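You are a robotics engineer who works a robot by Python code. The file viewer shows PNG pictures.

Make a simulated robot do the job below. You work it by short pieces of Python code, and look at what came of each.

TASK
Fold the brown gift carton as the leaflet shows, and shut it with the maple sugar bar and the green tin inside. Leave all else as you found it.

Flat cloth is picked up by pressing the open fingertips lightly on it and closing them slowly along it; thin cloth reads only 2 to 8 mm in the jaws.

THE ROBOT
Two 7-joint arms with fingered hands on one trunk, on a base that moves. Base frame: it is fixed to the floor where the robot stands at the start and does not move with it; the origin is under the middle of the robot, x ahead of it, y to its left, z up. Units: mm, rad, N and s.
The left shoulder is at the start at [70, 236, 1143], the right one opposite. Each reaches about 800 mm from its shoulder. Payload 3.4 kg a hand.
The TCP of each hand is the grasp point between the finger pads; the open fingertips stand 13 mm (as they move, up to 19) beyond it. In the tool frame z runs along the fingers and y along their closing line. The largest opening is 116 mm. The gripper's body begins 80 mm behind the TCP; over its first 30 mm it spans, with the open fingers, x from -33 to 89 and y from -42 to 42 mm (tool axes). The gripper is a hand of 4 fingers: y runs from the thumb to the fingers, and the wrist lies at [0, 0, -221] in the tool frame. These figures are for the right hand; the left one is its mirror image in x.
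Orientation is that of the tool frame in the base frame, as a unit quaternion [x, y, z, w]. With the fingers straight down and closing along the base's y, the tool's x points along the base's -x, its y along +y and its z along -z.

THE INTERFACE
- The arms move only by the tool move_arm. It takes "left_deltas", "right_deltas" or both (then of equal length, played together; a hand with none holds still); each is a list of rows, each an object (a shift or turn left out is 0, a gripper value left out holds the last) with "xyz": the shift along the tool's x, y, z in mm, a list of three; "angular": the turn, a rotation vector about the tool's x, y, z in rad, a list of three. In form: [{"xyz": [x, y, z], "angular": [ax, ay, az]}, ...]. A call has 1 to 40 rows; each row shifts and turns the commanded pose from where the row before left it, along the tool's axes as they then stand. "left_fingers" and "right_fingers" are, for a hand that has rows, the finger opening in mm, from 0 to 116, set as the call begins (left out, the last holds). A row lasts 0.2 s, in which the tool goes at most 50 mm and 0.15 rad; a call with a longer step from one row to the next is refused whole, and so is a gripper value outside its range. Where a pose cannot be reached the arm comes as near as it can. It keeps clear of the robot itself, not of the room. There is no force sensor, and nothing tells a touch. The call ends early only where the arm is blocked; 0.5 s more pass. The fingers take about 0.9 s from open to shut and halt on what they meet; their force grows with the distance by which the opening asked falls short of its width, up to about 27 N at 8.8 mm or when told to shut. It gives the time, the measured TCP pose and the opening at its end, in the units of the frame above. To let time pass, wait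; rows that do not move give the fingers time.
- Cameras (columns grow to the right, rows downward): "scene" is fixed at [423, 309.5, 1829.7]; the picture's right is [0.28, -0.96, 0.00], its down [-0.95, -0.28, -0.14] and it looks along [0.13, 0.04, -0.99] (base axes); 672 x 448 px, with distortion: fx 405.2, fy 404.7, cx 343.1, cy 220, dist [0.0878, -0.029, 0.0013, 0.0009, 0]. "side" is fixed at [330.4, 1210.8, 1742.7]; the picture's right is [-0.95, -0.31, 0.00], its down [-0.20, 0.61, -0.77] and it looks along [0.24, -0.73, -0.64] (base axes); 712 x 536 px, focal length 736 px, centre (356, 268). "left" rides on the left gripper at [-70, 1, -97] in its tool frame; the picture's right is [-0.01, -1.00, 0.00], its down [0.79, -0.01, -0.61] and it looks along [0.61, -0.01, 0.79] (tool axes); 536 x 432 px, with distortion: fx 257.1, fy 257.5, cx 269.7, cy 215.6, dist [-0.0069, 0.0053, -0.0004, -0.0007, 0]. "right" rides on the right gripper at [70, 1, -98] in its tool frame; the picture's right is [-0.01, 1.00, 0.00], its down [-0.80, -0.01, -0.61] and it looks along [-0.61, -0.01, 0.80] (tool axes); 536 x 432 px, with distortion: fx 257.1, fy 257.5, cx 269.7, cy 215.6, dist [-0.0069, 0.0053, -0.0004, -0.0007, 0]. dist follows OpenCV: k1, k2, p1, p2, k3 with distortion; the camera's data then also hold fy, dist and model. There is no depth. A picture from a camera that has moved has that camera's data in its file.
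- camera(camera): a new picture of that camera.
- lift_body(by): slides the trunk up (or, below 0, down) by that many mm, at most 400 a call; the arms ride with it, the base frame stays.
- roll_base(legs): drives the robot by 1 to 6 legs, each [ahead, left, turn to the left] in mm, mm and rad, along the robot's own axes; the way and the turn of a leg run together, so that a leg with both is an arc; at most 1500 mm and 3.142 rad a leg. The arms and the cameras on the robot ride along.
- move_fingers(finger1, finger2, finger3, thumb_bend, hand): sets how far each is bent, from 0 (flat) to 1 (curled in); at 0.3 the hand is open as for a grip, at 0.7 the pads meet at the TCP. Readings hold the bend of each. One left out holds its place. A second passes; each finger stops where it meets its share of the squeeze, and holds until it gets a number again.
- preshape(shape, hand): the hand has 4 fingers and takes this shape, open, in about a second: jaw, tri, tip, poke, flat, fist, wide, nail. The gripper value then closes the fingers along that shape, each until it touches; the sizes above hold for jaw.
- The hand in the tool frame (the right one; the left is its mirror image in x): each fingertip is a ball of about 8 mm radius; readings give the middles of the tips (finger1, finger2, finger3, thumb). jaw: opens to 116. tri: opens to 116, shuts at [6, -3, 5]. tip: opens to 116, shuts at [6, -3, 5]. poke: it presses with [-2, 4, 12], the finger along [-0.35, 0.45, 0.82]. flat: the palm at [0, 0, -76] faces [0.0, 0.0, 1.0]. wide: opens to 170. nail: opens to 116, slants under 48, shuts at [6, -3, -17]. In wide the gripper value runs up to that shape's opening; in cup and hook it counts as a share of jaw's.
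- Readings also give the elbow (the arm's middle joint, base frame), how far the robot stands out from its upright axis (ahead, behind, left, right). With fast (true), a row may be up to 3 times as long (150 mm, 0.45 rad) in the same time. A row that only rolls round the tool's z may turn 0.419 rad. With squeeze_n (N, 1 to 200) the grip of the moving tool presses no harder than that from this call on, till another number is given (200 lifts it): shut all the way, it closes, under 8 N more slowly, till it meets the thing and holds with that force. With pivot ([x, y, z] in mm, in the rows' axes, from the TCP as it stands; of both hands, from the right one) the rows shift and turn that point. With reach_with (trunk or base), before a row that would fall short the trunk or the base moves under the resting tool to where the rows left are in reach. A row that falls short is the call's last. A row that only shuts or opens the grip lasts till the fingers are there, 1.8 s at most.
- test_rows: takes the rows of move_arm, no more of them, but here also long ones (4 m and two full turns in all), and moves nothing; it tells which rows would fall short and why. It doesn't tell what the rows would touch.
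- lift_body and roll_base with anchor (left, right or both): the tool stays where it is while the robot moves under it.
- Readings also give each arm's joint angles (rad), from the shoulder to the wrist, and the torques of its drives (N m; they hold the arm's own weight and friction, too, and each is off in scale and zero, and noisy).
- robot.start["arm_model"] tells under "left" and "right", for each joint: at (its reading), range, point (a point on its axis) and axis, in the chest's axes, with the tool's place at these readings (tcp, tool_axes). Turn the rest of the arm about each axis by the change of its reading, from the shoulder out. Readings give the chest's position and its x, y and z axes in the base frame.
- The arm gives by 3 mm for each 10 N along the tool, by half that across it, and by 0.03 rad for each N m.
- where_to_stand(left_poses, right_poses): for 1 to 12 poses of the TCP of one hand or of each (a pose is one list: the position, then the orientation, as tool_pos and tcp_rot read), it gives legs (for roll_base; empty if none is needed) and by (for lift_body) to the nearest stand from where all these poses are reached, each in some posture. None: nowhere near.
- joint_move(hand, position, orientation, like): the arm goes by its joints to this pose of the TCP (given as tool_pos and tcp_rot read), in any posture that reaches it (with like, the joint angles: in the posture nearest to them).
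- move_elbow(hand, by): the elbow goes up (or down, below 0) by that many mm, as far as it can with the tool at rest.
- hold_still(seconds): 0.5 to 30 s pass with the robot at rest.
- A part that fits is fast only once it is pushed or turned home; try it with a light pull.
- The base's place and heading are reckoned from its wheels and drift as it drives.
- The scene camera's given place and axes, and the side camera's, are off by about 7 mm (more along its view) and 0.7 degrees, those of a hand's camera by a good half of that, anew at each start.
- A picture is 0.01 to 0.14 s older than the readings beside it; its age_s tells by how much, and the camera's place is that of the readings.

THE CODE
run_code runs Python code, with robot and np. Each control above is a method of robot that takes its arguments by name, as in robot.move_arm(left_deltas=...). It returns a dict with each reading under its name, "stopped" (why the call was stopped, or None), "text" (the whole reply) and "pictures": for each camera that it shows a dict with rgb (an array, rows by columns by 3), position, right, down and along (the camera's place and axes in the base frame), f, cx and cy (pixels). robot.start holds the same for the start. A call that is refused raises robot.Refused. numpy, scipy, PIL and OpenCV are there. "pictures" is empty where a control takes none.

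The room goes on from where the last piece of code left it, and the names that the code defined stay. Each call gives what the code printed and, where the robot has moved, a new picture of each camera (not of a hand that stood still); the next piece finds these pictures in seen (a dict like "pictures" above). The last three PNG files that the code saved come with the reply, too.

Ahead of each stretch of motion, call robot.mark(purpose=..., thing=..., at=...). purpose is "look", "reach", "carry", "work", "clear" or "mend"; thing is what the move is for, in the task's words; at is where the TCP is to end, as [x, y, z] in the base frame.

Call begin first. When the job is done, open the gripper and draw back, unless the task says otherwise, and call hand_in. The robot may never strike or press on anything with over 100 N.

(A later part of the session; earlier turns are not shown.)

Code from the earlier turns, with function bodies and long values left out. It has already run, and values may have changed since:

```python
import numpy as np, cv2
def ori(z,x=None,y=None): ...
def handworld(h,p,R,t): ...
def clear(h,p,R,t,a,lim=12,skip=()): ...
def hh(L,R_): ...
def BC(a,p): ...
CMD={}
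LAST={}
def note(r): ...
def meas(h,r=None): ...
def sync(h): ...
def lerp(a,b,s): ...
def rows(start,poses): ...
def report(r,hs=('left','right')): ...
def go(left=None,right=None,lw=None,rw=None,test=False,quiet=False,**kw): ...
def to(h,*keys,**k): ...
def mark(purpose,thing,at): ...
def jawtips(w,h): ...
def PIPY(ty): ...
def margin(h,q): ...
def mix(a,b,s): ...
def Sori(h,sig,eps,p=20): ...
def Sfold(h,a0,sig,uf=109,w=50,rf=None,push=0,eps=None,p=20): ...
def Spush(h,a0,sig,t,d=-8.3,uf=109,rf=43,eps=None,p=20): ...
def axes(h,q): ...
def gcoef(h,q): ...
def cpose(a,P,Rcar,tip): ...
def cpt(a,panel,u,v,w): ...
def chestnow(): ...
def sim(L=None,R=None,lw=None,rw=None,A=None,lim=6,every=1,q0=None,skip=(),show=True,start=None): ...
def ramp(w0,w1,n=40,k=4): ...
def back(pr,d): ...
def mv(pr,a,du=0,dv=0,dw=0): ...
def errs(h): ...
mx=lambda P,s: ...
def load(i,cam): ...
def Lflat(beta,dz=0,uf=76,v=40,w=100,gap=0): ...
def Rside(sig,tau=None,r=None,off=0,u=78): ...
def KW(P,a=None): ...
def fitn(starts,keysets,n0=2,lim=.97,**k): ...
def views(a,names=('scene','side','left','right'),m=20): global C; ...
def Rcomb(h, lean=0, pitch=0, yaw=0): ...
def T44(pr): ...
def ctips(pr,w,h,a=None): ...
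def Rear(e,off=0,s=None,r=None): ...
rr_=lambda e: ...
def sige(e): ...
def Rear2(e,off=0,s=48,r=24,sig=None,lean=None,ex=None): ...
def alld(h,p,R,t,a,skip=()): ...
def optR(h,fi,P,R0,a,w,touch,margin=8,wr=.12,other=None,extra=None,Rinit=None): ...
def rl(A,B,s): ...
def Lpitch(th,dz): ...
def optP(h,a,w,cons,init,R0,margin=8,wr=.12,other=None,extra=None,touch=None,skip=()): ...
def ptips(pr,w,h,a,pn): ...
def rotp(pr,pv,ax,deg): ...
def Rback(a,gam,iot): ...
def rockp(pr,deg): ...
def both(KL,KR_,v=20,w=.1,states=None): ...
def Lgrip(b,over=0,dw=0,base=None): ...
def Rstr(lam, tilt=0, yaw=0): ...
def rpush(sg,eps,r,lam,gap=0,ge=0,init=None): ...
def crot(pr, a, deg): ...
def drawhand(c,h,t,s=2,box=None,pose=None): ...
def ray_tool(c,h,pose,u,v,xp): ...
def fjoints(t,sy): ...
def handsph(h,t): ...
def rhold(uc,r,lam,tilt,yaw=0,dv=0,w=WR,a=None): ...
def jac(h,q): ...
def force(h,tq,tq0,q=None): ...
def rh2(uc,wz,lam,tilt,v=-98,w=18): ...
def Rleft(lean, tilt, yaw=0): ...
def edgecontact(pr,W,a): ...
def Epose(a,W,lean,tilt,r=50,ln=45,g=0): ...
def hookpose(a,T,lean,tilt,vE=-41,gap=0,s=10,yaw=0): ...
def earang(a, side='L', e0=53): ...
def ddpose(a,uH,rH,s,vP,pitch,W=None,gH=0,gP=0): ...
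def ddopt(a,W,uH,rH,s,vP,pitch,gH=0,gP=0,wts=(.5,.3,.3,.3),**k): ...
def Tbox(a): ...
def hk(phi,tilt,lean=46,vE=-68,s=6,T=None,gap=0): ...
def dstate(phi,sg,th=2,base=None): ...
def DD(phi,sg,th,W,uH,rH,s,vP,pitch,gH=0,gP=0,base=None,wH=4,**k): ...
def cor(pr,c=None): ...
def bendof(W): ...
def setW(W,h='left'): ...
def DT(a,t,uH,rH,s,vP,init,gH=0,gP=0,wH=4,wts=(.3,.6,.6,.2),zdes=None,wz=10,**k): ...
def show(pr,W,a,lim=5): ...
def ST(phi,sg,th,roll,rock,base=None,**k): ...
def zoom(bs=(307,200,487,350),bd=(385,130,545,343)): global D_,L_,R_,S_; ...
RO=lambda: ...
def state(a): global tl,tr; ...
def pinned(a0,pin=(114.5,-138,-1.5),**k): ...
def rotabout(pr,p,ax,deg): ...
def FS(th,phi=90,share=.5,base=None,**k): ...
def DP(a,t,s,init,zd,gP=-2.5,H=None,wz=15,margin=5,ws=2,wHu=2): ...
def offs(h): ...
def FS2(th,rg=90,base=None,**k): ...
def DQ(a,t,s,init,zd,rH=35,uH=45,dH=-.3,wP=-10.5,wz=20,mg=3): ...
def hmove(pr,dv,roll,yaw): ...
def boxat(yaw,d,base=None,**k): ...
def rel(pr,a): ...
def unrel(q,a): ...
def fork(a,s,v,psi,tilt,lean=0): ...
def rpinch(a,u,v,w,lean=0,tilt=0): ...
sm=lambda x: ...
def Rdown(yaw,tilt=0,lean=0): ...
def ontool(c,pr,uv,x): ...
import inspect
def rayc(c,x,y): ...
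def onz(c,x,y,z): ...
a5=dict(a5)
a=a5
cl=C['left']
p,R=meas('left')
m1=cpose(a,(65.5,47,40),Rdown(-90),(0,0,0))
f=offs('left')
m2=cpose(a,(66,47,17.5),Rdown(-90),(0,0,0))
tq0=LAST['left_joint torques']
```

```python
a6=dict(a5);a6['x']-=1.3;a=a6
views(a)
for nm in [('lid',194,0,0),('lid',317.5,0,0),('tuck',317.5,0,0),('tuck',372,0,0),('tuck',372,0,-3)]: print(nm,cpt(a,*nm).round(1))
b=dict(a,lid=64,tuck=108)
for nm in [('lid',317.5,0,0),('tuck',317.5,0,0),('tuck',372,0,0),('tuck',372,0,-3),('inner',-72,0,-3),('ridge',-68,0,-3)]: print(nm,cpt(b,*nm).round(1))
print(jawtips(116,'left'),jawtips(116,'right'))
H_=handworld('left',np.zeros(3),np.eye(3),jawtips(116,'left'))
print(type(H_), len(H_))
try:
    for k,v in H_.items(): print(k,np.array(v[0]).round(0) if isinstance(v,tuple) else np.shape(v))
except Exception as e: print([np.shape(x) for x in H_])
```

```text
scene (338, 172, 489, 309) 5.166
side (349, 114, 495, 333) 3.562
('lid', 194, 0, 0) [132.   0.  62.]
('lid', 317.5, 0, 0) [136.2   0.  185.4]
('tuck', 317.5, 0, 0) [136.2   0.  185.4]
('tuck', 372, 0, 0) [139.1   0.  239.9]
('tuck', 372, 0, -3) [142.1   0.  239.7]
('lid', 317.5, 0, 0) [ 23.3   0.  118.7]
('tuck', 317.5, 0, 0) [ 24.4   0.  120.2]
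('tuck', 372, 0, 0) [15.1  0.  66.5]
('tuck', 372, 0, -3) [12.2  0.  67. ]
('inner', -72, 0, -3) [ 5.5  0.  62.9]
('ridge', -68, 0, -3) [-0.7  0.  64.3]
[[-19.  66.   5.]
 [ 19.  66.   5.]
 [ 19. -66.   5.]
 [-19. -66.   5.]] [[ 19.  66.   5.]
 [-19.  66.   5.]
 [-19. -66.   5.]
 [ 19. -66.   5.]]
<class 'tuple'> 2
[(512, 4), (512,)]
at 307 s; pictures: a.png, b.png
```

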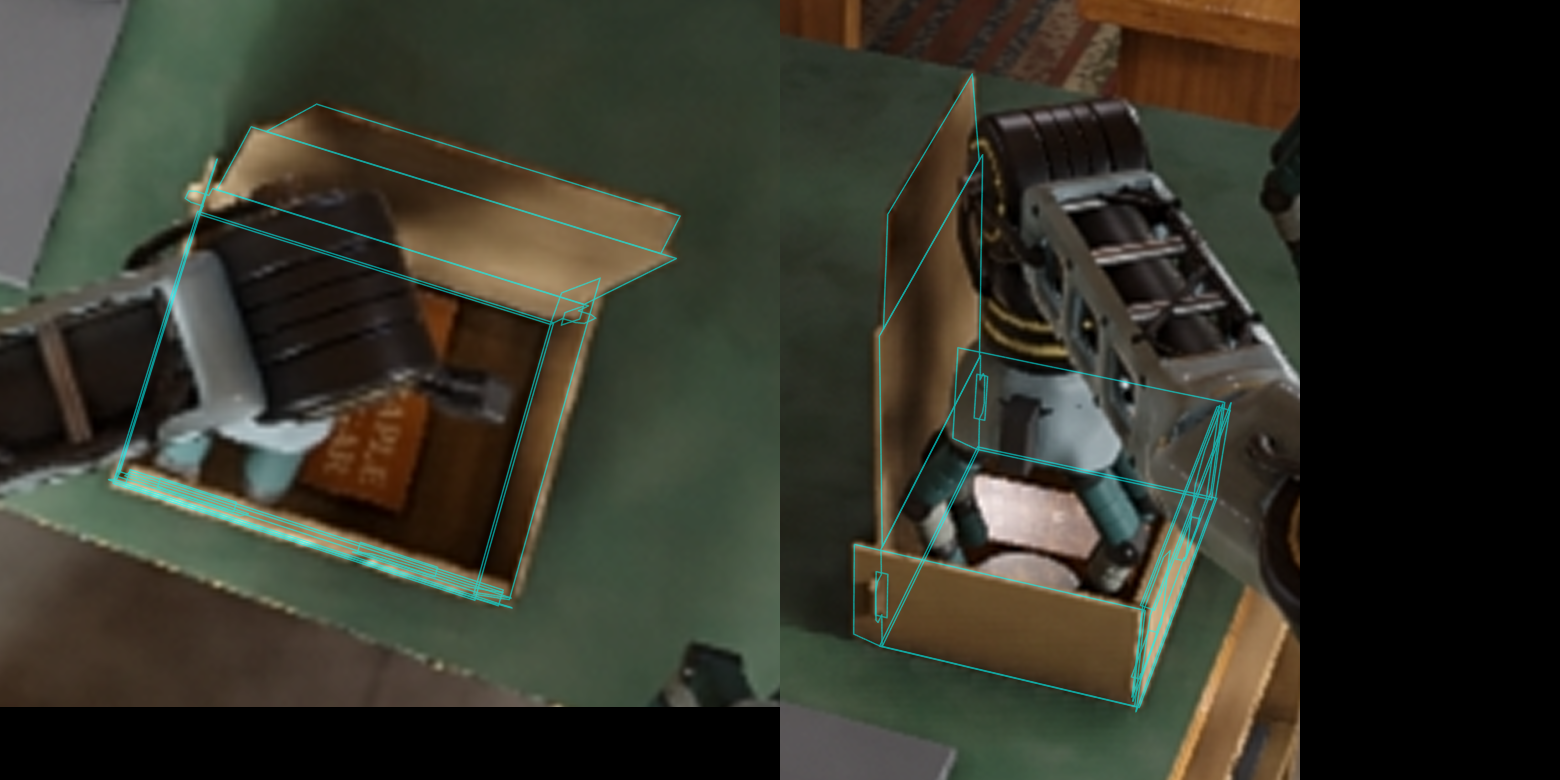

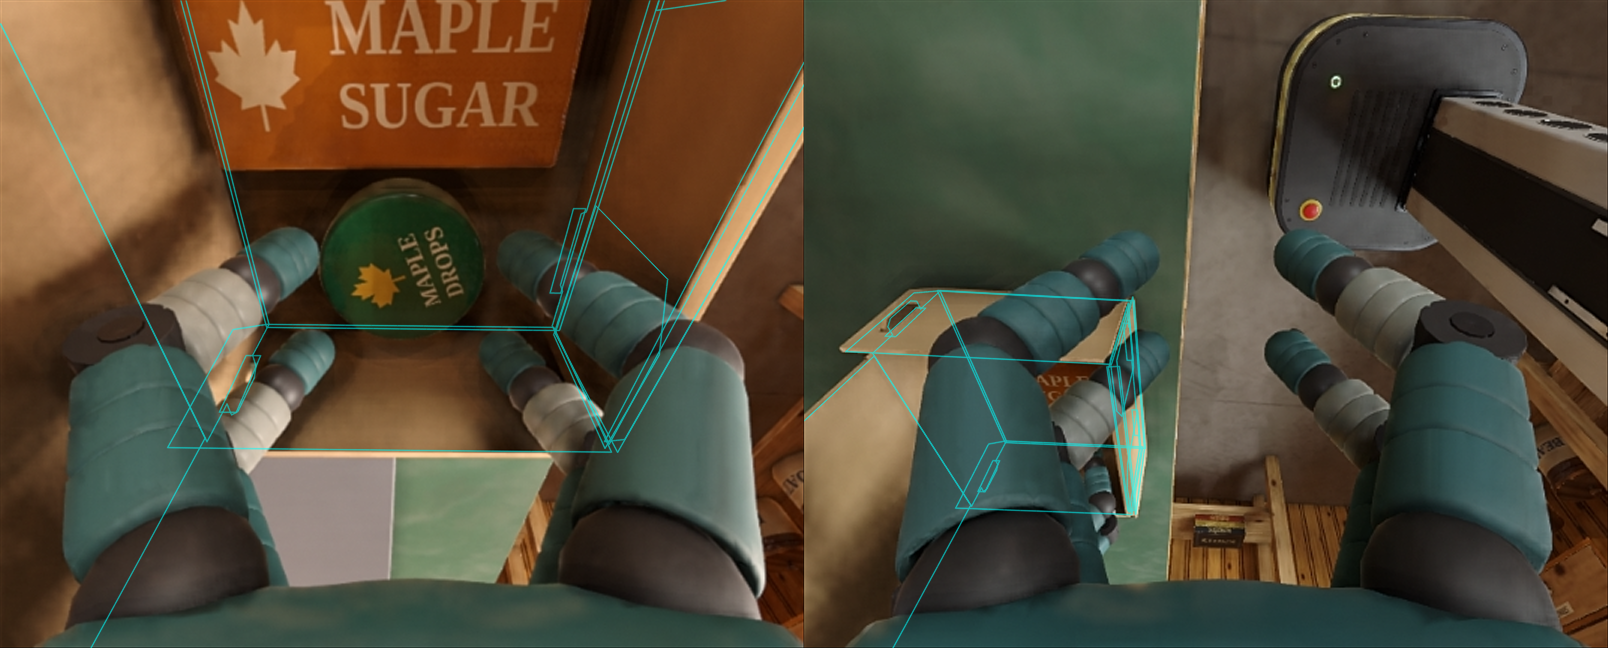

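```python
from scipy.optimize import brentq
a6.update(lid=-0.3,tuck=-1.0);a=a6
def fork(a,lam,th,s,gA=0,gB=0,v=57,AB=38.,tipA=(-19,-66,5),info=False):
    b=dict(a,lid=lam,tuck=th)
    A_=cpt(b,'tuck',317.5+s,v,-11-gA)
    fB=lambda d:cpt(b,'lid',317.5-d,v,8+gB)
    d0=(cpt(b,'lid',317.5,v,0)-A_)@(cpt(b,'lid',318.5,v,0)-cpt(b,'lid',317.5,v,0))
    d=brentq(lambda d:np.linalg.norm(fB(d)-A_)-AB,d0,80)
    x=(fB(d)-A_)/AB
    R=ori((0,-1,0),x=x);pr=cpose(a,A_,R,tipA)
    return (pr,b,d,A_,fB(d),R) if info else pr
for lam,th,s,gA,gB in [(-0.3,-1,20,7,7),(-.3,-1,21,0,0),(0,25,23,0,0),(3,50,26,0,0),(10,75,29,0,0),(22,97,31,0,0),(40,106,31,0,1),(60,107,31,0,2),(72,105,31,0,2)]:
    pr,b,d,A_,B_,R=fork(a,lam,th,s,gA,gB,info=True)
    print(lam,th,'d',round(d,1),'A',A_.round(1),'B',B_.round(1),'y',R[:,1].round(2),round(np.degrees(np.arctan2(R[2,1],R[0,1]))),'tip',cpt(b,'tuck',372,0,-3).round(1),'TCP',pr[0].round(0))
    sim(L=[pr],R=[rpinch(a,-67.5,-30,73)],lw=116,rw=116,A=b,lim=10)
```

```text
-0.3 -1 d -1.5 A [155.7  57.  204.4] B [121.7  57.  187.4] y [ 0.5  0.  -0.9] -63 tip [142.6   0.  239.7] TCP [628. 242. 998.]
 0 L q[1.0 0.2 -0.4 0.2 1.9 -1.7 0.7] ERR10 ['lid:f3m 1.2(in)', 'tuck:f3m 3.4(in)'] R q[1.5 0.3 -1.9 1.9 -1.7 1.3 1.7] ['front:f4t 2.2(in)', 'ridge:f3t 1.7(out)', 'inner:f3t 2.3(in)', 'eR:f4t 2.4(out)']
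-0.3 -1 d 11.9 A [148.7  57.  205.8] B [128.2  57.  173.8] y [ 0.8  0.  -0.5] -33 tip [142.6   0.  239.7] TCP [ 653.  241. 1016.]
 0 L q[1.0 0.2 -0.3 0.2 1.9 -1.6 0.2] ERR21 ['lid:f3m -9.2(in)', 'tuck:f4t 1.0(out)'] R q[1.5 0.3 -1.9 1.9 -1.7 1.3 1.7] ['front:f4t 2.2(in)', 'ridge:f3t 1.7(out)', 'inner:f3t 2.3(in)', 'eR:f4t 2.4(out)']
0 25 d 11.9 A [137.3  57.  210.5] B [127.6  57.  173.8] y [ 1.   0.  -0.3] -15 tip [117.6   0.  236.3] TCP [ 656.  241. 1037.]
 0 L q[1.1 0.2 -0.3 0.2 1.9 -1.6 -0.1] ERR16 ['lid:f3m -10.1(in)', 'tuck:f4t 1.0(out)'] R q[1.5 0.3 -1.9 1.9 -1.7 1.3 1.7] ['front:f4t 2.2(in)', 'ridge:f3t 1.7(out)', 'inner:f3t 2.3(in)', 'eR:f4t 2.4(out)']
3 50 d 13.2 A [116.9  57.  209.7] B [121.8  57.  172. ] y [1.  0.  0.1] 7 tip [ 89.7   0.  221.4] TCP [ 644.  241. 1061.]
 0 L q[1.1 0.2 -0.3 0.2 1.9 -1.7 -0.4] ERR3 ['lid:f3m -10.2(in)', 'tuck:f4t 1.0(out)'] R q[1.5 0.3 -1.9 1.9 -1.7 1.3 1.7] ['front:f4t 2.2(in)', 'ridge:f3t 1.7(out)', 'inner:f3t 2.3(in)', 'eR:f4t 2.4(out)']
10 75 d 17.0 A [ 88.3  57.  198. ] B [109.   57.  166.1] y [0.8 0.  0.5] 33 tip [ 62.    0.  193.1] TCP [ 613.  242. 1080.]
 0 L q[0.8 0.3 -0.2 0.8 1.9 -1.6 -0.6] ['lid:f3m -9.6(in)', 'tuck:f4t 1.0(out)'] R q[1.5 0.3 -1.9 1.9 -1.7 1.3 1.7] ['front:f4t 2.2(in)', 'ridge:f3t 1.7(out)', 'inner:f3t 2.3(in)', 'eR:f4t 2.4(out)']
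22 97 d 23.9 A [ 58.6  57.  173.3] B [ 90.2  57.  152.3] y [0.6 0.  0.8] 56 tip [ 41.3   0.  155.5] TCP [ 570.  244. 1079.]
 0 L q[0.5 0.3 -0.1 1.2 1.9 -1.6 -0.8] ['lid:f3m -8.7(in)', 'tuck:f4t 1.0(out)'] R q[1.5 0.3 -1.9 1.9 -1.7 1.3 1.7] ['front:f4t 2.2(in)', 'ridge:f3t 1.7(out)', 'inner:f3t 2.3(in)', 'eR:f4t 2.4(out)']
40 106 d 29.2 A [ 30.4  57.  140.6] B [ 66.9  57.  129.9] y [0.3 0.  1. ] 74 tip [ 23.1   0.  116.8] TCP [ 527.  245. 1060.]
 0 L q[0.3 0.3 -0.0 1.4 1.9 -1.6 -1.1] ['lid:f3m -7.8(in)', 'tuck:f4t 1.0(out)'] R q[1.5 0.3 -1.9 1.9 -1.7 1.3 1.7] ['front:f4t 2.2(in)', 'ridge:f3t 1.7(out)', 'inner:f3t 2.3(in)', 'eR:f4t 2.4(out)']
60 107 d 30.5 A [ 10.2  57.  100.4] B [ 48.2  57.  101.7] y [-0.  0.  1.] 92 tip [11.9  0.  75.7] TCP [ 487.  246. 1029.]
 0 L q[0.2 0.3 0.0 1.5 1.8 -1.6 -1.5] ['lid:f3m -7.0(in)', 'tuck:f4t 1.0(out)'] R q[1.5 0.3 -1.9 1.9 -1.7 1.3 1.7] ['tuck:f3t 6.3(out)', 'front:f4t 2.2(in)', 'ridge:f3t 1.7(out)', 'inner:f3t 2.3(in)', 'eR:f4t 2.4(out)']
72 105 d 29.4 A [ 3.8 57.  74.5] B [40.7 57.  83.6] y [-0.2  0.   1. ] 104 tip [ 9.8  0.  50.4] TCP [ 466.  246. 1005.]
 0 L q[0.1 0.2 0.0 1.5 1.8 -1.6 -1.7] ['lid:f3m -7.0(in)', 'tuck:f4t 1.0(out)', 'eL:f4t 4.0(in)', 'front:f4t 5.5(in)', 'ridge:f4t 2.6(out)', 'inner:f4t 2.6(out)'] R q[1.5 0.3 -1.9 1.9 -1.7 1.3 1.7] ['tuck:f3t 6.2(out)', 'front:f4t 2.2(in)', 'ridge:f3t 1.7(out)', 'inner:f3t 2.3(in)', 'eR:f4t 2.4(out)']
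at 307 s; pictures: none, as the robot has not moved
```

```python
for w_ in (116,105,95,85,76,60):
    Hs,nm=handworld('left',np.zeros(3),np.eye(3),jawtips(w_,'left'))
    print(w_,[ (n,Hs[nm==n][[0,-1]].round(1).tolist()) for n in ('f3p','f3m','f3t')])
print(np.unique(nm))
print([ (j['range']) for j in robot.start['arm_model']['left']['joints']] if 'joints' in robot.start['arm_model']['left'] else robot.start['arm_model']['left'].keys())
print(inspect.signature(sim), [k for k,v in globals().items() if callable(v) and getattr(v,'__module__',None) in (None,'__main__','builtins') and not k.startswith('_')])
```

```text
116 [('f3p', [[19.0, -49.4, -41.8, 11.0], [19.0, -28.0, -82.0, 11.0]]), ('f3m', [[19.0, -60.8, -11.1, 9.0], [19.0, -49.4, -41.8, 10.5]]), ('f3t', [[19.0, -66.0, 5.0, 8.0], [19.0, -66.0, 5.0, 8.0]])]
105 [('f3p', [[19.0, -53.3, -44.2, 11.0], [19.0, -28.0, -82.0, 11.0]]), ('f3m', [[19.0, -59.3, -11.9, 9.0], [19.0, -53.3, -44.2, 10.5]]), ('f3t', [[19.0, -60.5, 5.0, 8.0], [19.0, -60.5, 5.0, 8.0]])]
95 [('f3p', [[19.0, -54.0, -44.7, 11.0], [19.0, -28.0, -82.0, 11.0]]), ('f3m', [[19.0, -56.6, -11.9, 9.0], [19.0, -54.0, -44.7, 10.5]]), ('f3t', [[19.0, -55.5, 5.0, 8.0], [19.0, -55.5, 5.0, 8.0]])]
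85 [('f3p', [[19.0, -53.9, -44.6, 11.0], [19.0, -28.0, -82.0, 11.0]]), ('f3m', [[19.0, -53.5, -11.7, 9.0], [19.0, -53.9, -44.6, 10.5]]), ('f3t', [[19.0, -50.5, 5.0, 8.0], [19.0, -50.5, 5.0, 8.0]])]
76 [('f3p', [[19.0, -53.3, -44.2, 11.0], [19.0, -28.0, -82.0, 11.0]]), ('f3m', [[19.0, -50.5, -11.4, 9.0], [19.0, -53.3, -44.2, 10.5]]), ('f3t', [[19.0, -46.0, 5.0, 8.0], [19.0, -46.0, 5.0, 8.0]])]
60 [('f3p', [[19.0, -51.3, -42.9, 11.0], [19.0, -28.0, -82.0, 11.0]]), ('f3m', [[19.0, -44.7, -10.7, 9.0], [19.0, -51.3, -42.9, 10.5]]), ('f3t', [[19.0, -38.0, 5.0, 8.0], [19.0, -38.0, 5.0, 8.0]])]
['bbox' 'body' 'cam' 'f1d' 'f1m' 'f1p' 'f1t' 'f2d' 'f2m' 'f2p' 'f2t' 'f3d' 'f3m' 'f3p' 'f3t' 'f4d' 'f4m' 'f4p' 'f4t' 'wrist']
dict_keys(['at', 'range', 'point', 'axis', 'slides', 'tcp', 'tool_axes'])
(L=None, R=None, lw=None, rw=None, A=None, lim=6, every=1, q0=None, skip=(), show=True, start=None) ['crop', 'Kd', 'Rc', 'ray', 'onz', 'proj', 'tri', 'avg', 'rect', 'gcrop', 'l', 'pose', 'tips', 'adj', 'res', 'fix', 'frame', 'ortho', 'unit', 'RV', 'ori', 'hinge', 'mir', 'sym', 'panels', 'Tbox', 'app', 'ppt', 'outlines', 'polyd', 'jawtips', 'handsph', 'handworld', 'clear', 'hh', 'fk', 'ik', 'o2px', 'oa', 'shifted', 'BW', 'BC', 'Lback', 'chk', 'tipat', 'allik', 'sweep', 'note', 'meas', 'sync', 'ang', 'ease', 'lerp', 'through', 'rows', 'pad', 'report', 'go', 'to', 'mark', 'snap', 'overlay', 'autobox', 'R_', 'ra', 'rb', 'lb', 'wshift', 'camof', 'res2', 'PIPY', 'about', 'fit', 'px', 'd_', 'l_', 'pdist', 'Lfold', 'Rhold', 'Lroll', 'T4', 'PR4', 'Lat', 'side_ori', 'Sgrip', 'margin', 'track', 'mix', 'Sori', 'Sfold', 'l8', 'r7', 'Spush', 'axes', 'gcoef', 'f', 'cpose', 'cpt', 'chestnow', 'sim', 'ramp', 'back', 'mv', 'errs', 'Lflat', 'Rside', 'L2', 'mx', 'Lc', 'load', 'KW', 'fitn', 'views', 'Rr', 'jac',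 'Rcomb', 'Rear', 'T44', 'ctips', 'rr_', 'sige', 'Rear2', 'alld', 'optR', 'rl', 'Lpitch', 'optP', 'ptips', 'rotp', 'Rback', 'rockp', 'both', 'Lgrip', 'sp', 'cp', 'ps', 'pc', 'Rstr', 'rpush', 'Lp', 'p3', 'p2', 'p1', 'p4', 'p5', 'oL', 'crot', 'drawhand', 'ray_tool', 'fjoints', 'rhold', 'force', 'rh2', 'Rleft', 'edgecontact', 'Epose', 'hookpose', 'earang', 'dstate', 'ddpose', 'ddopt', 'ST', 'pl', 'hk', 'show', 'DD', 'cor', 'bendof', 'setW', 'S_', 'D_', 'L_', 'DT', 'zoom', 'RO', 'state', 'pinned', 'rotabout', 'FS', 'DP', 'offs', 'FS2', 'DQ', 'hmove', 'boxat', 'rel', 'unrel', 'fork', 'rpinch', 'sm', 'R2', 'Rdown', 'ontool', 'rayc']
at 307 s; pictures: none, as the robot has not moved
```

```python
AMl=robot.start['arm_model']['left'];print(np.round(AMl['range'],2).tolist());print(np.round(robot.start['arm_model']['right']['range'],2).tolist())
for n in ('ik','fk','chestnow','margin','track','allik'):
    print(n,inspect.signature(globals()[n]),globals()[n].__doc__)
KF=[(-0.3,-1,20,7,7),(-.3,-1,21,0,0),(0,25,23,0,0),(3,50,26,0,0),(10,75,29,0,0),(22,97,31,0,0),(40,106,31,0,1),(60,107,31,0,2),(72,105,31,0,2)]
TA_=(-19,-54.5,5)
FP=[fork(a,*k,tipA=TA_) for k in KF]
hovL=mv(FP[0],a,0,55,0)
up=cpose(a,(50,75,125),Rdown(-90),(0,0,0))
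Pall=to('left',up,(hovL[0]+[-40,20,0],lerp(up,hovL,0.7)[1]),hovL,*FP,v=40,w=0.14)
print(len(Pall))
for dz in (0,80,140,200):
    print('dz',dz)
    sh=lambda P:[(p+[0,0,dz],R) for p,R in P]
    sim(L=sh(Pall),lw=93,A=dict(a,z=a['z']+dz),lim=-50,every=4)
```

```text
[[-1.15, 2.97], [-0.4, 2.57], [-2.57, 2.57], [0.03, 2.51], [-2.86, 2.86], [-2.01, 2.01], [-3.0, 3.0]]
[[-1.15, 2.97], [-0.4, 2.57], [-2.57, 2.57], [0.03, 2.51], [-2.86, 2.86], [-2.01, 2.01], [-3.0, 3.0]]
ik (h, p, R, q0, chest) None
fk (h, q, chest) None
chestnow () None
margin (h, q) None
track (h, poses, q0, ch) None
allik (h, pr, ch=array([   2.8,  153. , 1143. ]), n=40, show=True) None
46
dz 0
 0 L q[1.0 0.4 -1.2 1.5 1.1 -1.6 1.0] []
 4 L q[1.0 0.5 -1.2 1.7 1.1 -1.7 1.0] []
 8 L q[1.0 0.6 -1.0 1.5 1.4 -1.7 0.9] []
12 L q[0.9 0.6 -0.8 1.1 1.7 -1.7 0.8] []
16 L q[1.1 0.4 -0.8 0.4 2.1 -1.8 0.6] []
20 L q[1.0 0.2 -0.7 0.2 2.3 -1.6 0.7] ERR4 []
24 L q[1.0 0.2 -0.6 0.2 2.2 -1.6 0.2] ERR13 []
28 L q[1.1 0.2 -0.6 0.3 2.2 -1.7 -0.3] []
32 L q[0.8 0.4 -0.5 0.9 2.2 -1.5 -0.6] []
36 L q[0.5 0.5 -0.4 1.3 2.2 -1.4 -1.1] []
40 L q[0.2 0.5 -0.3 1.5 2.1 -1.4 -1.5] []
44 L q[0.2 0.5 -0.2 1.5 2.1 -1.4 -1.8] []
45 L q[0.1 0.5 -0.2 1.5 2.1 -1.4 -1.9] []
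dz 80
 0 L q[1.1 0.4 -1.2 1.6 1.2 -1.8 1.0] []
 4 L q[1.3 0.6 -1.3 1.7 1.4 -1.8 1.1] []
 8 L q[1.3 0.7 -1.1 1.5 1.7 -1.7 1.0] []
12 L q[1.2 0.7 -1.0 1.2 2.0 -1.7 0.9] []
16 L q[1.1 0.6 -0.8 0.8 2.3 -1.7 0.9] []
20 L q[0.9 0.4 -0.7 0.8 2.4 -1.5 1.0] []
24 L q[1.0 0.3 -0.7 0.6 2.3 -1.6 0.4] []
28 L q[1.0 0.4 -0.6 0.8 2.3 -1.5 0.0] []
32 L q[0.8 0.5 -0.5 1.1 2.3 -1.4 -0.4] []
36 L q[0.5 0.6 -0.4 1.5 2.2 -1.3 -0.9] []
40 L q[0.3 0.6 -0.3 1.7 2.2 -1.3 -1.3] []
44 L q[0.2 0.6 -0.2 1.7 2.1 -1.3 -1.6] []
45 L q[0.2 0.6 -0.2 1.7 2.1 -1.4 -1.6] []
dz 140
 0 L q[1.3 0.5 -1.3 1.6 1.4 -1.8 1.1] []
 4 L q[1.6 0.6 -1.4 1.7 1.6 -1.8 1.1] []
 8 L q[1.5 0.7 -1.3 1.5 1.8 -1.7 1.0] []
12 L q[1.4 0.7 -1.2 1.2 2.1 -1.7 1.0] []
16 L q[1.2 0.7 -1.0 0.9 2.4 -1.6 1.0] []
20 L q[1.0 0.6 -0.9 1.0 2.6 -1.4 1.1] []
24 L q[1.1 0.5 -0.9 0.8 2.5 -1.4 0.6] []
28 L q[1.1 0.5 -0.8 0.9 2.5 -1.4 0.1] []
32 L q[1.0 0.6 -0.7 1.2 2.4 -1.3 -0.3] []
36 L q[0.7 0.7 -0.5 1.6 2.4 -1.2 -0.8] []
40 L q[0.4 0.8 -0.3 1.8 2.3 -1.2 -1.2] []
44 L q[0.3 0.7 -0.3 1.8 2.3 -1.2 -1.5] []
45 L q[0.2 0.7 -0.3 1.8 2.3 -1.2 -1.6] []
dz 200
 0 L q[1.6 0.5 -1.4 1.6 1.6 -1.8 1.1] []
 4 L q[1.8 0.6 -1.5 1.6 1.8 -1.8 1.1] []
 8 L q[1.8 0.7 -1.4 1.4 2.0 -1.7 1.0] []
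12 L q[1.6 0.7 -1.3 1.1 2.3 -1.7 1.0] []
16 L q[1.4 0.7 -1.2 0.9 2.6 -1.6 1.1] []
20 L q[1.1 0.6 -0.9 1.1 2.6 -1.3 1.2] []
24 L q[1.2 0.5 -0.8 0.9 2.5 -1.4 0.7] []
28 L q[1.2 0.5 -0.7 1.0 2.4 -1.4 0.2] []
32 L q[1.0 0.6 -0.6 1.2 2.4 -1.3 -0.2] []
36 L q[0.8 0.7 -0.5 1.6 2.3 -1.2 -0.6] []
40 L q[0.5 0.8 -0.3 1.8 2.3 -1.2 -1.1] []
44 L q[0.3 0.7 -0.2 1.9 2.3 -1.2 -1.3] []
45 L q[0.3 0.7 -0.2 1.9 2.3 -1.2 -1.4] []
at 307 s; pictures: none, as the robot has not moved
```

```python
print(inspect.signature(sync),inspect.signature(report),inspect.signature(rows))
import dis
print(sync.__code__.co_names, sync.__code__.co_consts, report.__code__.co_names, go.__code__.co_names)
dz=100
sh=lambda P:[(p+[0,0,dz],R) for p,R in P]
for vr in (-30,-15):
  print('vr',vr)
  RHOLD=rpinch(a,-67.5,vr,73)
  for k in KF:
    pr,b,d,A_,B_,R=fork(a,*k,tipA=TA_,info=True)
    print(k,clear('left',*pr,jawtips(93,'left'),b,9),'|',clear('right',*RHOLD,jawtips(116,'right'),b,9,skip=('front','ridge','inner','eR')),'| hh',hh((*pr,jawtips(93,'left')),(*RHOLD,jawtips(116,'right'))) if True else '')
sim(R=sh([CMD['right'],rpinch(a,-67.5,-30,100),RHOLD]),rw=116,A=dict(a,z=a['z']+dz),lim=-50)
```

```text
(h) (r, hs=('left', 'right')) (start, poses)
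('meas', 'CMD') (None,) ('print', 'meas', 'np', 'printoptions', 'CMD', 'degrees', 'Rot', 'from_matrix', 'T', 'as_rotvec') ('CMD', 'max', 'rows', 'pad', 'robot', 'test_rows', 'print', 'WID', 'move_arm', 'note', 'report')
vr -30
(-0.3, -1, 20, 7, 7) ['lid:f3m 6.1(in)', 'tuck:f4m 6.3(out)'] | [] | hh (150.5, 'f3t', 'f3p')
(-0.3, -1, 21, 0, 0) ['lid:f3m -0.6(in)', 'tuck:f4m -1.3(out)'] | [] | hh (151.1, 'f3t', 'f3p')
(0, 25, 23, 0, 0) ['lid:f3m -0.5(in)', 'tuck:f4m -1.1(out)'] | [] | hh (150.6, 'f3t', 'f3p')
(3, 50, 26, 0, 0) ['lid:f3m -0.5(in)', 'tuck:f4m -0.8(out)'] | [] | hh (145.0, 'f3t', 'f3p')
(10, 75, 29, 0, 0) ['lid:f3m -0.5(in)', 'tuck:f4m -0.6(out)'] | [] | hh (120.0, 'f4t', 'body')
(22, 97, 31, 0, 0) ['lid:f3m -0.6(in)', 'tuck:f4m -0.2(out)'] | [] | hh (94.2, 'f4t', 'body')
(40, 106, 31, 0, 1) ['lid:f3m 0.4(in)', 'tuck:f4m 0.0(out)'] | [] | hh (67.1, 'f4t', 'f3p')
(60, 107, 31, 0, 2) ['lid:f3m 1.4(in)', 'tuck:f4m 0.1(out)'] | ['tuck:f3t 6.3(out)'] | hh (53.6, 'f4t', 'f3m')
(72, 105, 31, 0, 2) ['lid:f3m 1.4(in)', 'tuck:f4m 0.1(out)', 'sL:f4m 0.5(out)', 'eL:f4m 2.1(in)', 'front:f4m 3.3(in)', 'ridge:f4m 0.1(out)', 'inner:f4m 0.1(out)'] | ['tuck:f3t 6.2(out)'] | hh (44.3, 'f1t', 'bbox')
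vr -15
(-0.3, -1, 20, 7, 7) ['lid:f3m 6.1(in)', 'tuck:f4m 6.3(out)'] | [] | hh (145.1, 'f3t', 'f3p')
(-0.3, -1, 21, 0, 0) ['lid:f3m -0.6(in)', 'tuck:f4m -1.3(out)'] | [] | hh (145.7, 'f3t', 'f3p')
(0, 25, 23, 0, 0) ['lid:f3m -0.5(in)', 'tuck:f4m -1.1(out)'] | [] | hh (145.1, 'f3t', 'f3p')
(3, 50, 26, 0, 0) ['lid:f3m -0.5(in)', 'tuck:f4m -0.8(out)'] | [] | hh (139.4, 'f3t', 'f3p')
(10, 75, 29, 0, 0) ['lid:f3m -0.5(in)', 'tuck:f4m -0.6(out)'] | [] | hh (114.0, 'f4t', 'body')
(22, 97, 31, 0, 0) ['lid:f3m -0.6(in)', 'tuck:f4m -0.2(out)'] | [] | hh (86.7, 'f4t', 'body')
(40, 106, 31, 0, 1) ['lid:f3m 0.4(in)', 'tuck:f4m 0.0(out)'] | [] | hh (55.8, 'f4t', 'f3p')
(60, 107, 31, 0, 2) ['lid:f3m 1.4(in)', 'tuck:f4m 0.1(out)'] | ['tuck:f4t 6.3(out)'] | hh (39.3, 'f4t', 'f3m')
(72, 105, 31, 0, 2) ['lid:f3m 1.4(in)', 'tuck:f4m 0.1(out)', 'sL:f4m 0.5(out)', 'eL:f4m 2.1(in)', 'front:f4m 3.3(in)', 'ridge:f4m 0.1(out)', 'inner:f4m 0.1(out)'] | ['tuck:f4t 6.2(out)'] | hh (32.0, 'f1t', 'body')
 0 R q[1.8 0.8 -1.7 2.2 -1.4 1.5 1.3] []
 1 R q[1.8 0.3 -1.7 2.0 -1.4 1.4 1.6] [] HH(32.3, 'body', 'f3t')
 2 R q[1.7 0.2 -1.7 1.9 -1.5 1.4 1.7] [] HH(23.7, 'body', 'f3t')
at 307 s; pictures: none, as the robot has not moved
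```

```python
k1=cpose(a,(58,50,85),Rdown(-90),(0,0,0));up=cpose(a,(46,95,128),Rdown(-90),(0,0,0))
P_=to('left',k1,up,v=35,rnd=15);sim(L=P_,lw=51,A=a,lim=10)
mark('clear','green tin',up[0])
r=go(left=P_,lw=51,quiet=True)
m0={h:meas(h) for h in('left','right')}
mark('reach','lid and tuck of the carton',hovL[0])
r=robot.lift_body(by=-100,anchor='both');note(r) if False else None
print(r['text'][:1500])
```

```text
0 L q[1.0 0.4 -1.2 1.5 1.1 -1.6 1.0] ['lid:f1p 9.6(in)']
 1 L q[1.0 0.5 -1.2 1.6 1.1 -1.7 1.0] []
 2 L q[1.0 0.6 -1.2 1.7 1.1 -1.7 1.0] []
 3 L q[1.0 0.6 -1.1 1.8 1.2 -1.8 1.0] []
t: 311.1
left_tool_pos: [504.3, 278.6, 988.0]
left_tcp_rot: [0.719, 0.695, 0.002, -0.001]
left_width: 50.5
left_shape: jaw
left_bend: [0.52, 0.53, 0.53, 0.53]
left_fingertips: [[-19.2, 33.5, 3.6], [19.4, 32.1, 3.6], [19.1, -33.9, 3.7], [-19.2, -32.7, 5.4]]
left_joint angles: [1.218, 0.581, -1.028, 1.792, 1.335, -1.96, 1.049]
left_joint torques: [13.25, -0.07, 5.78, 2.45, 0.09, -0.19, 0.08]
left_elbow: [343.9, 516.5, 1102.4]
right_tool_pos: [402.4, 21.5, 981.3]
right_tcp_rot: [0.724, -0.69, -0.001, -0.002]
right_width: 33.1
right_shape: jaw
right_bend: [0.58, 0.59, 0.59, 0.59]
right_fingertips: [[19.1, 24.9, 4.6], [-18.8, 23.6, 4.9], [-18.5, -24.6, 4.0], [18.7, -25.2, 5.1]]
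right_joint angles: [1.841, 0.831, -1.731, 2.222, -1.403, 1.491, 1.323]
right_joint torques: [9.94, -1.42, 6.68, -0.78, -0.13, 0.0, 0.04]
right_elbow: [310.2, -270.1, 1221.5]
trunk travel left (down, up): [-680.0, 260.0]
robot x, y, heading: [42.3, 145.7, -0.0]
stands out: [529.0, 263.0, 439.0, 484.0]
chest position: [44.0, 148.0, 1172.4]
chest axes: [[1.0, -0.0008, -0.0028], [0.0008, 1.0, 0.0002], [0.0028, -0.0002, 1.0]]
at 311 s; pictures: scene, left, side
```

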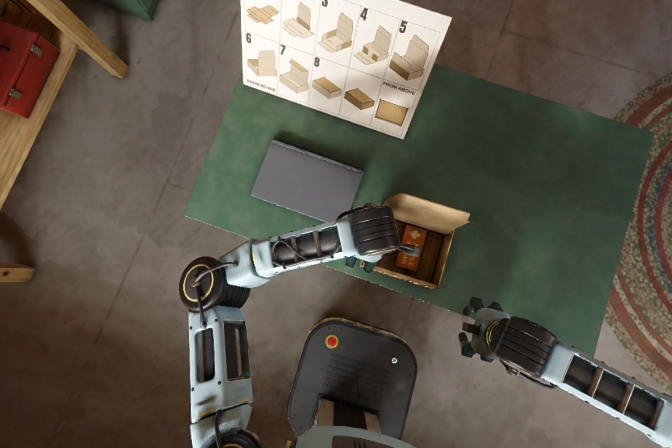

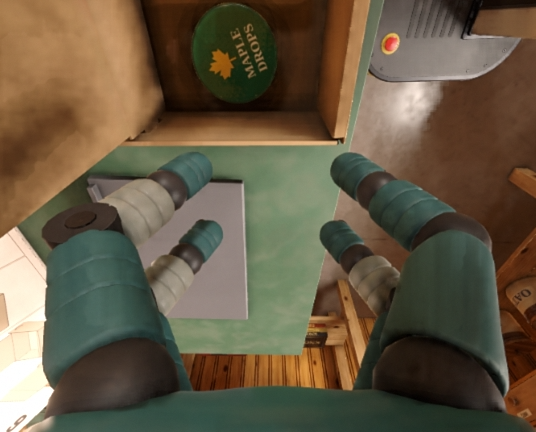

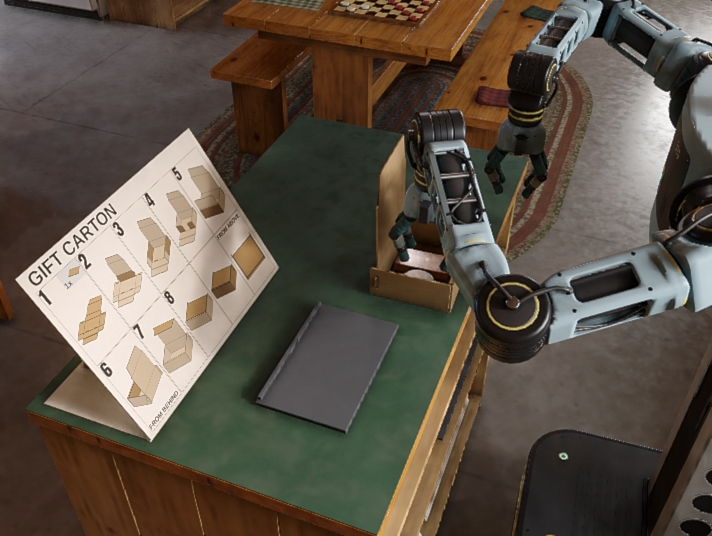

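```python
note(r);print(LAST['t'],[ (meas(h)[0]-CMD[h][0]).round(1) for h in('left','right')])
views(a)
hovL=mv(FP[0],a,0,50,0)
mid=lerp(CMD['left'],hovL,0.55);mid=(KW((120,165,150),a),mid[1])
PL_=to('left',mid,hovL,v=40,w=0.14,rnd=40)
RH0_=rpinch(a,-68.5,-22,92)
PR_=to('right',RH0_,n=len(PL_))
print(len(PL_));sim(L=PL_,R=PR_,lw=93,rw=116,A=a,lim=22)
go(left=PL_,right=PR_,lw=93,rw=116,test=True);
```

```text
311.1 [array([-2.1,  0.3, -1.5]), array([-0.1,  0.8,  1.6])]
scene (338, 171, 489, 309) 5.166
side (349, 114, 495, 333) 3.562
16
 0 L q[1.4 0.7 -1.3 1.7 1.5 -1.8 1.0] ['lid:f1m 20.5(in)'] R q[1.8 0.8 -1.7 2.2 -1.4 1.5 1.3] []
 1 L q[1.4 0.7 -1.3 1.7 1.6 -1.7 1.0] ['lid:f1m 14.7(in)', 'tuck:f1p 20.0(in)'] R q[1.8 0.8 -1.7 2.2 -1.4 1.5 1.3] []
 2 L q[1.4 0.7 -1.2 1.6 1.6 -1.7 1.0] ['lid:f1m 12.0(in)', 'tuck:f1p 21.8(in)'] R q[1.8 0.8 -1.7 2.2 -1.4 1.5 1.4] []
 3 L q[1.4 0.7 -1.2 1.5 1.7 -1.7 1.0] ['lid:f1t 17.2(in)'] R q[1.8 0.7 -1.7 2.2 -1.4 1.5 1.4] []
 4 L q[1.3 0.7 -1.2 1.4 1.8 -1.7 0.9] ['tuck:cam 19.1(in)'] R q[1.8 0.7 -1.7 2.2 -1.4 1.5 1.4] []
 5 L q[1.3 0.7 -1.1 1.3 1.9 -1.7 0.9] [] R q[1.8 0.6 -1.7 2.1 -1.4 1.5 1.5] []
 6 L q[1.3 0.7 -1.1 1.2 2.0 -1.7 0.9] [] R q[1.8 0.6 -1.7 2.1 -1.4 1.4 1.5] []
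 7 L q[1.3 0.7 -1.1 1.1 2.0 -1.7 0.9] [] R q[1.8 0.5 -1.7 2.1 -1.4 1.4 1.5] []
 8 L q[1.2 0.7 -1.0 1.0 2.1 -1.7 0.9] [] R q[1.8 0.5 -1.7 2.1 -1.4 1.4 1.5] []
 9 L q[1.2 0.6 -1.0 0.9 2.2 -1.7 0.9] [] R q[1.8 0.5 -1.7 2.1 -1.4 1.4 1.6] []
10 L q[1.2 0.6 -1.0 0.8 2.2 -1.7 0.9] [] R q[1.8 0.4 -1.7 2.0 -1.4 1.4 1.6] []
11 L q[1.1 0.6 -0.9 0.7 2.3 -1.7 0.9] [] R q[1.8 0.4 -1.7 2.0 -1.4 1.4 1.6] []
12 L q[1.1 0.6 -0.9 0.7 2.4 -1.7 1.0] [] R q[1.8 0.3 -1.7 2.0 -1.4 1.4 1.6] []
13 L q[1.0 0.5 -0.8 0.7 2.4 -1.6 1.0] [] R q[1.8 0.3 -1.7 2.0 -1.4 1.4 1.6] ['ridge:f4t 21.8(out)', 'inner:f4t 21.8(in)']
14 L q[1.0 0.5 -0.8 0.7 2.5 -1.6 1.0] [] R q[1.8 0.3 -1.7 1.9 -1.4 1.4 1.7] ['front:f3t 21.5(in)', 'ridge:f4t 21.0(out)', 'inner:f4t 21.1(in)', 'eR:f4t 21.7(out)']
15 L q[1.0 0.5 -0.8 0.7 2.5 -1.6 1.0] ['lid:f3t 19.9(in)'] R q[1.8 0.3 -1.7 1.9 -1.4 1.4 1.7] ['front:f3t 21.0(in)', 'ridge:f3t 20.7(out)', 'inner:f3t 20.7(in)', 'eR:f4t 21.5(out)']
16 rows: every row is in reach
left fingertips at the last pose, as now bent (base frame): [[654.0, 286.0, 985.0], [619.0, 287.0, 969.0], [590.0, 288.0, 1028.0], [623.0, 286.0, 1045.0]]
right fingertips at the last pose, as now bent (base frame): [[362.0, 147.0, 956.0], [364.0, 185.0, 957.0], [413.0, 184.0, 957.0], [412.0, 146.0, 956.0]]
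at 311 s; pictures: scene, side, a.png, b.png
```

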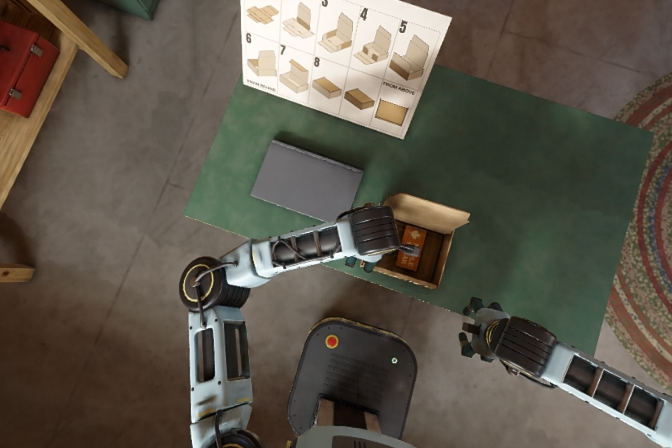

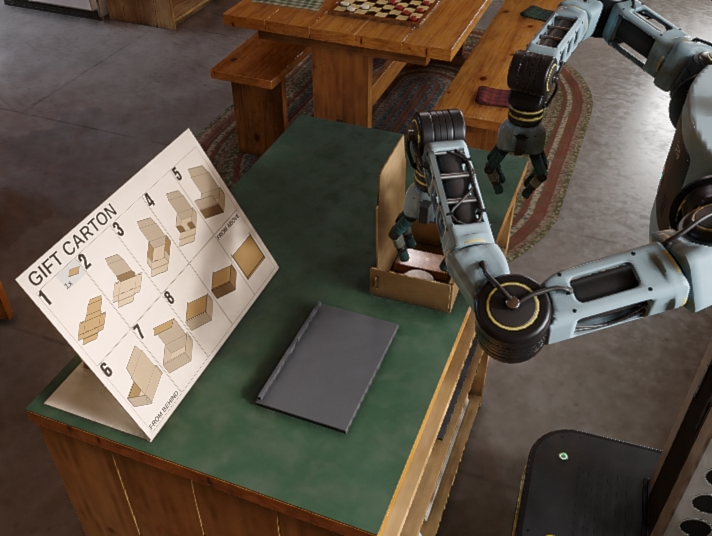

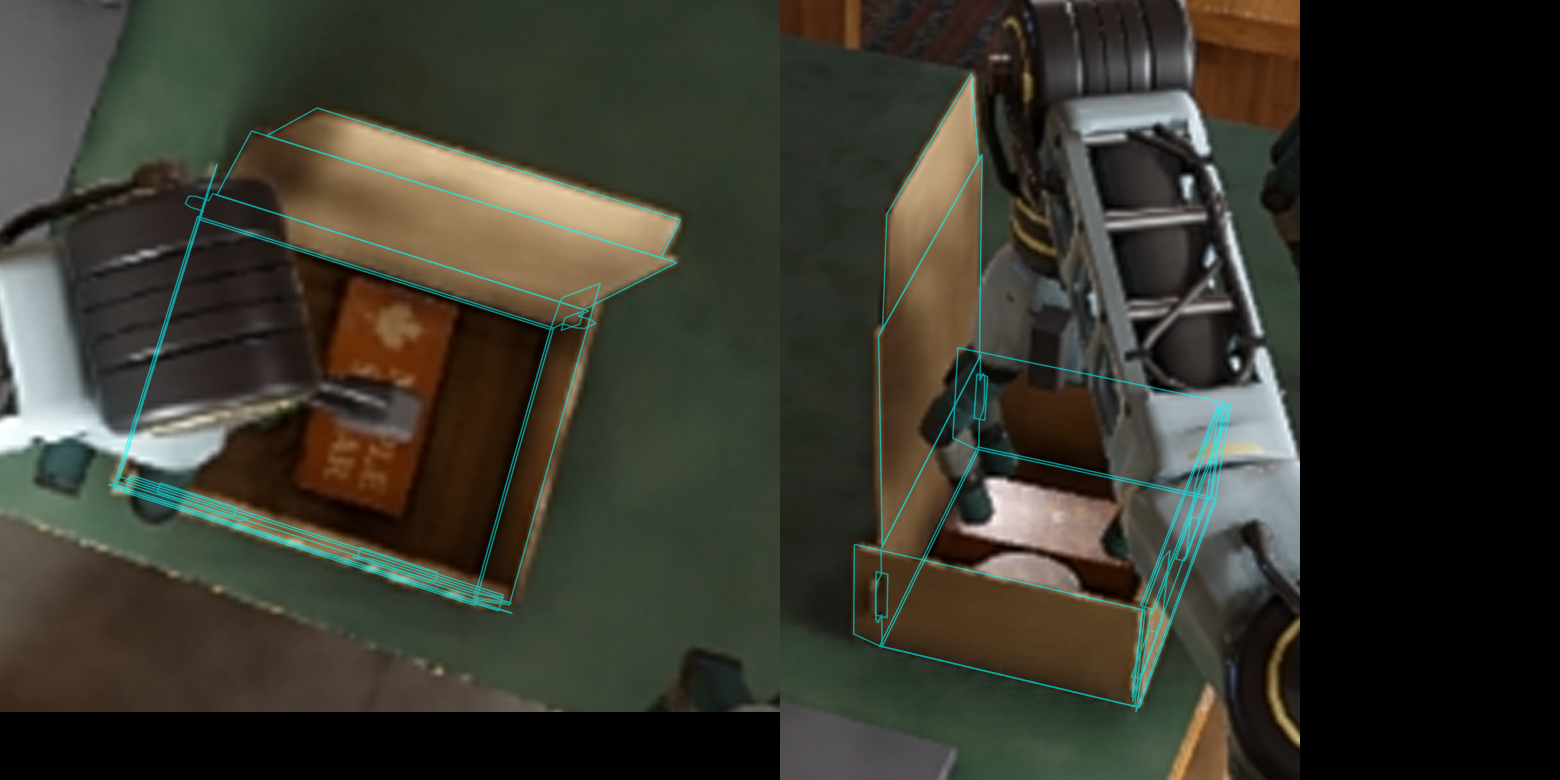

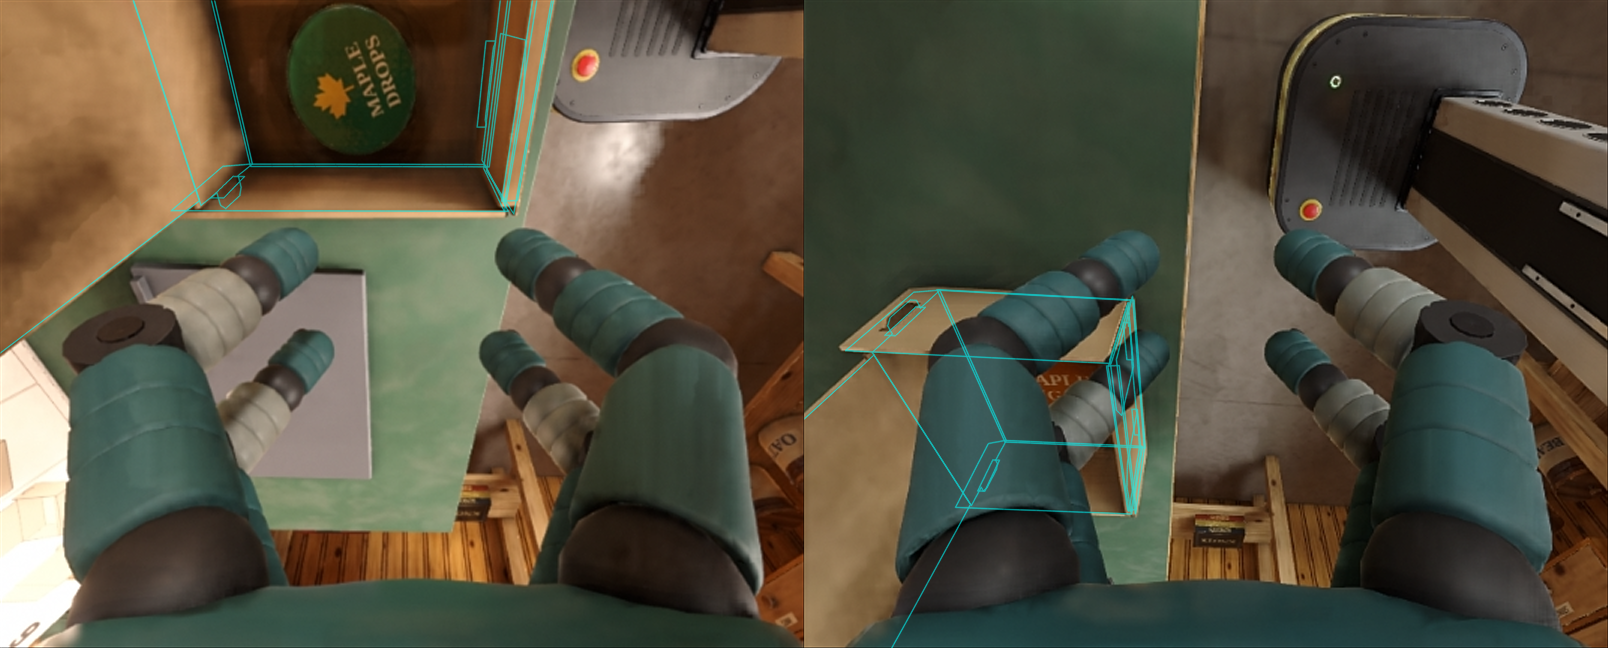

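```python
mid=(KW((112,180,150),a),mid[1])
PL_=to('left',mid,hovL,v=40,w=0.14,rnd=40);PR_=to('right',RH0_,n=len(PL_))
mark('reach','lid and tuck of the carton',hovL[0])
r=go(left=PL_,right=PR_,lw=93,rw=116)
views(a)
```

```text
t 315.6 stopped None
left [ 621.3  291.3 1008.7] err (array([-2.6 , -0.69,  0.02]), array([-0.02,  0.07, -0.03])) w 93.0 q [0.925, 0.504, -0.646, 0.792, 2.363, -1.564, 1.065] tq [14.0, 2.7, 3.89, 5.08, 0.88, -0.12, 0.05] 
   tips [[-19.0, 54.9, 5.2], [18.7, 55.2, 5.4], [19.6, -53.5, 4.6], [-18.9, -54.5, 4.8]] bend [0.38, 0.38, 0.38, 0.38] elbow [322.8, 502.0, 1042.0]
right [387.9 166.4 960.8] err (array([-0.73,  1.74,  2.3 ]), array([-0.16,  0.  ,  0.02])) w 115.7 q [1.766, 0.279, -1.707, 1.943, -1.426, 1.431, 1.667] tq [11.97, 0.78, 7.77, -0.43, -0.09, 0.07, 0.02] 
   tips [[18.9, 66.4, 4.9], [-19.0, 65.5, 4.1], [-18.6, -65.8, 5.4], [19.3, -65.6, 5.2]] bend [0.3, 0.3, 0.3, 0.29] elbow [377.7, -134.4, 1218.0]
scene (338, 171, 489, 309) 5.166
side (349, 114, 495, 333) 3.562
at 316 s; pictures: scene, right, left, side, a.png, b.png
```

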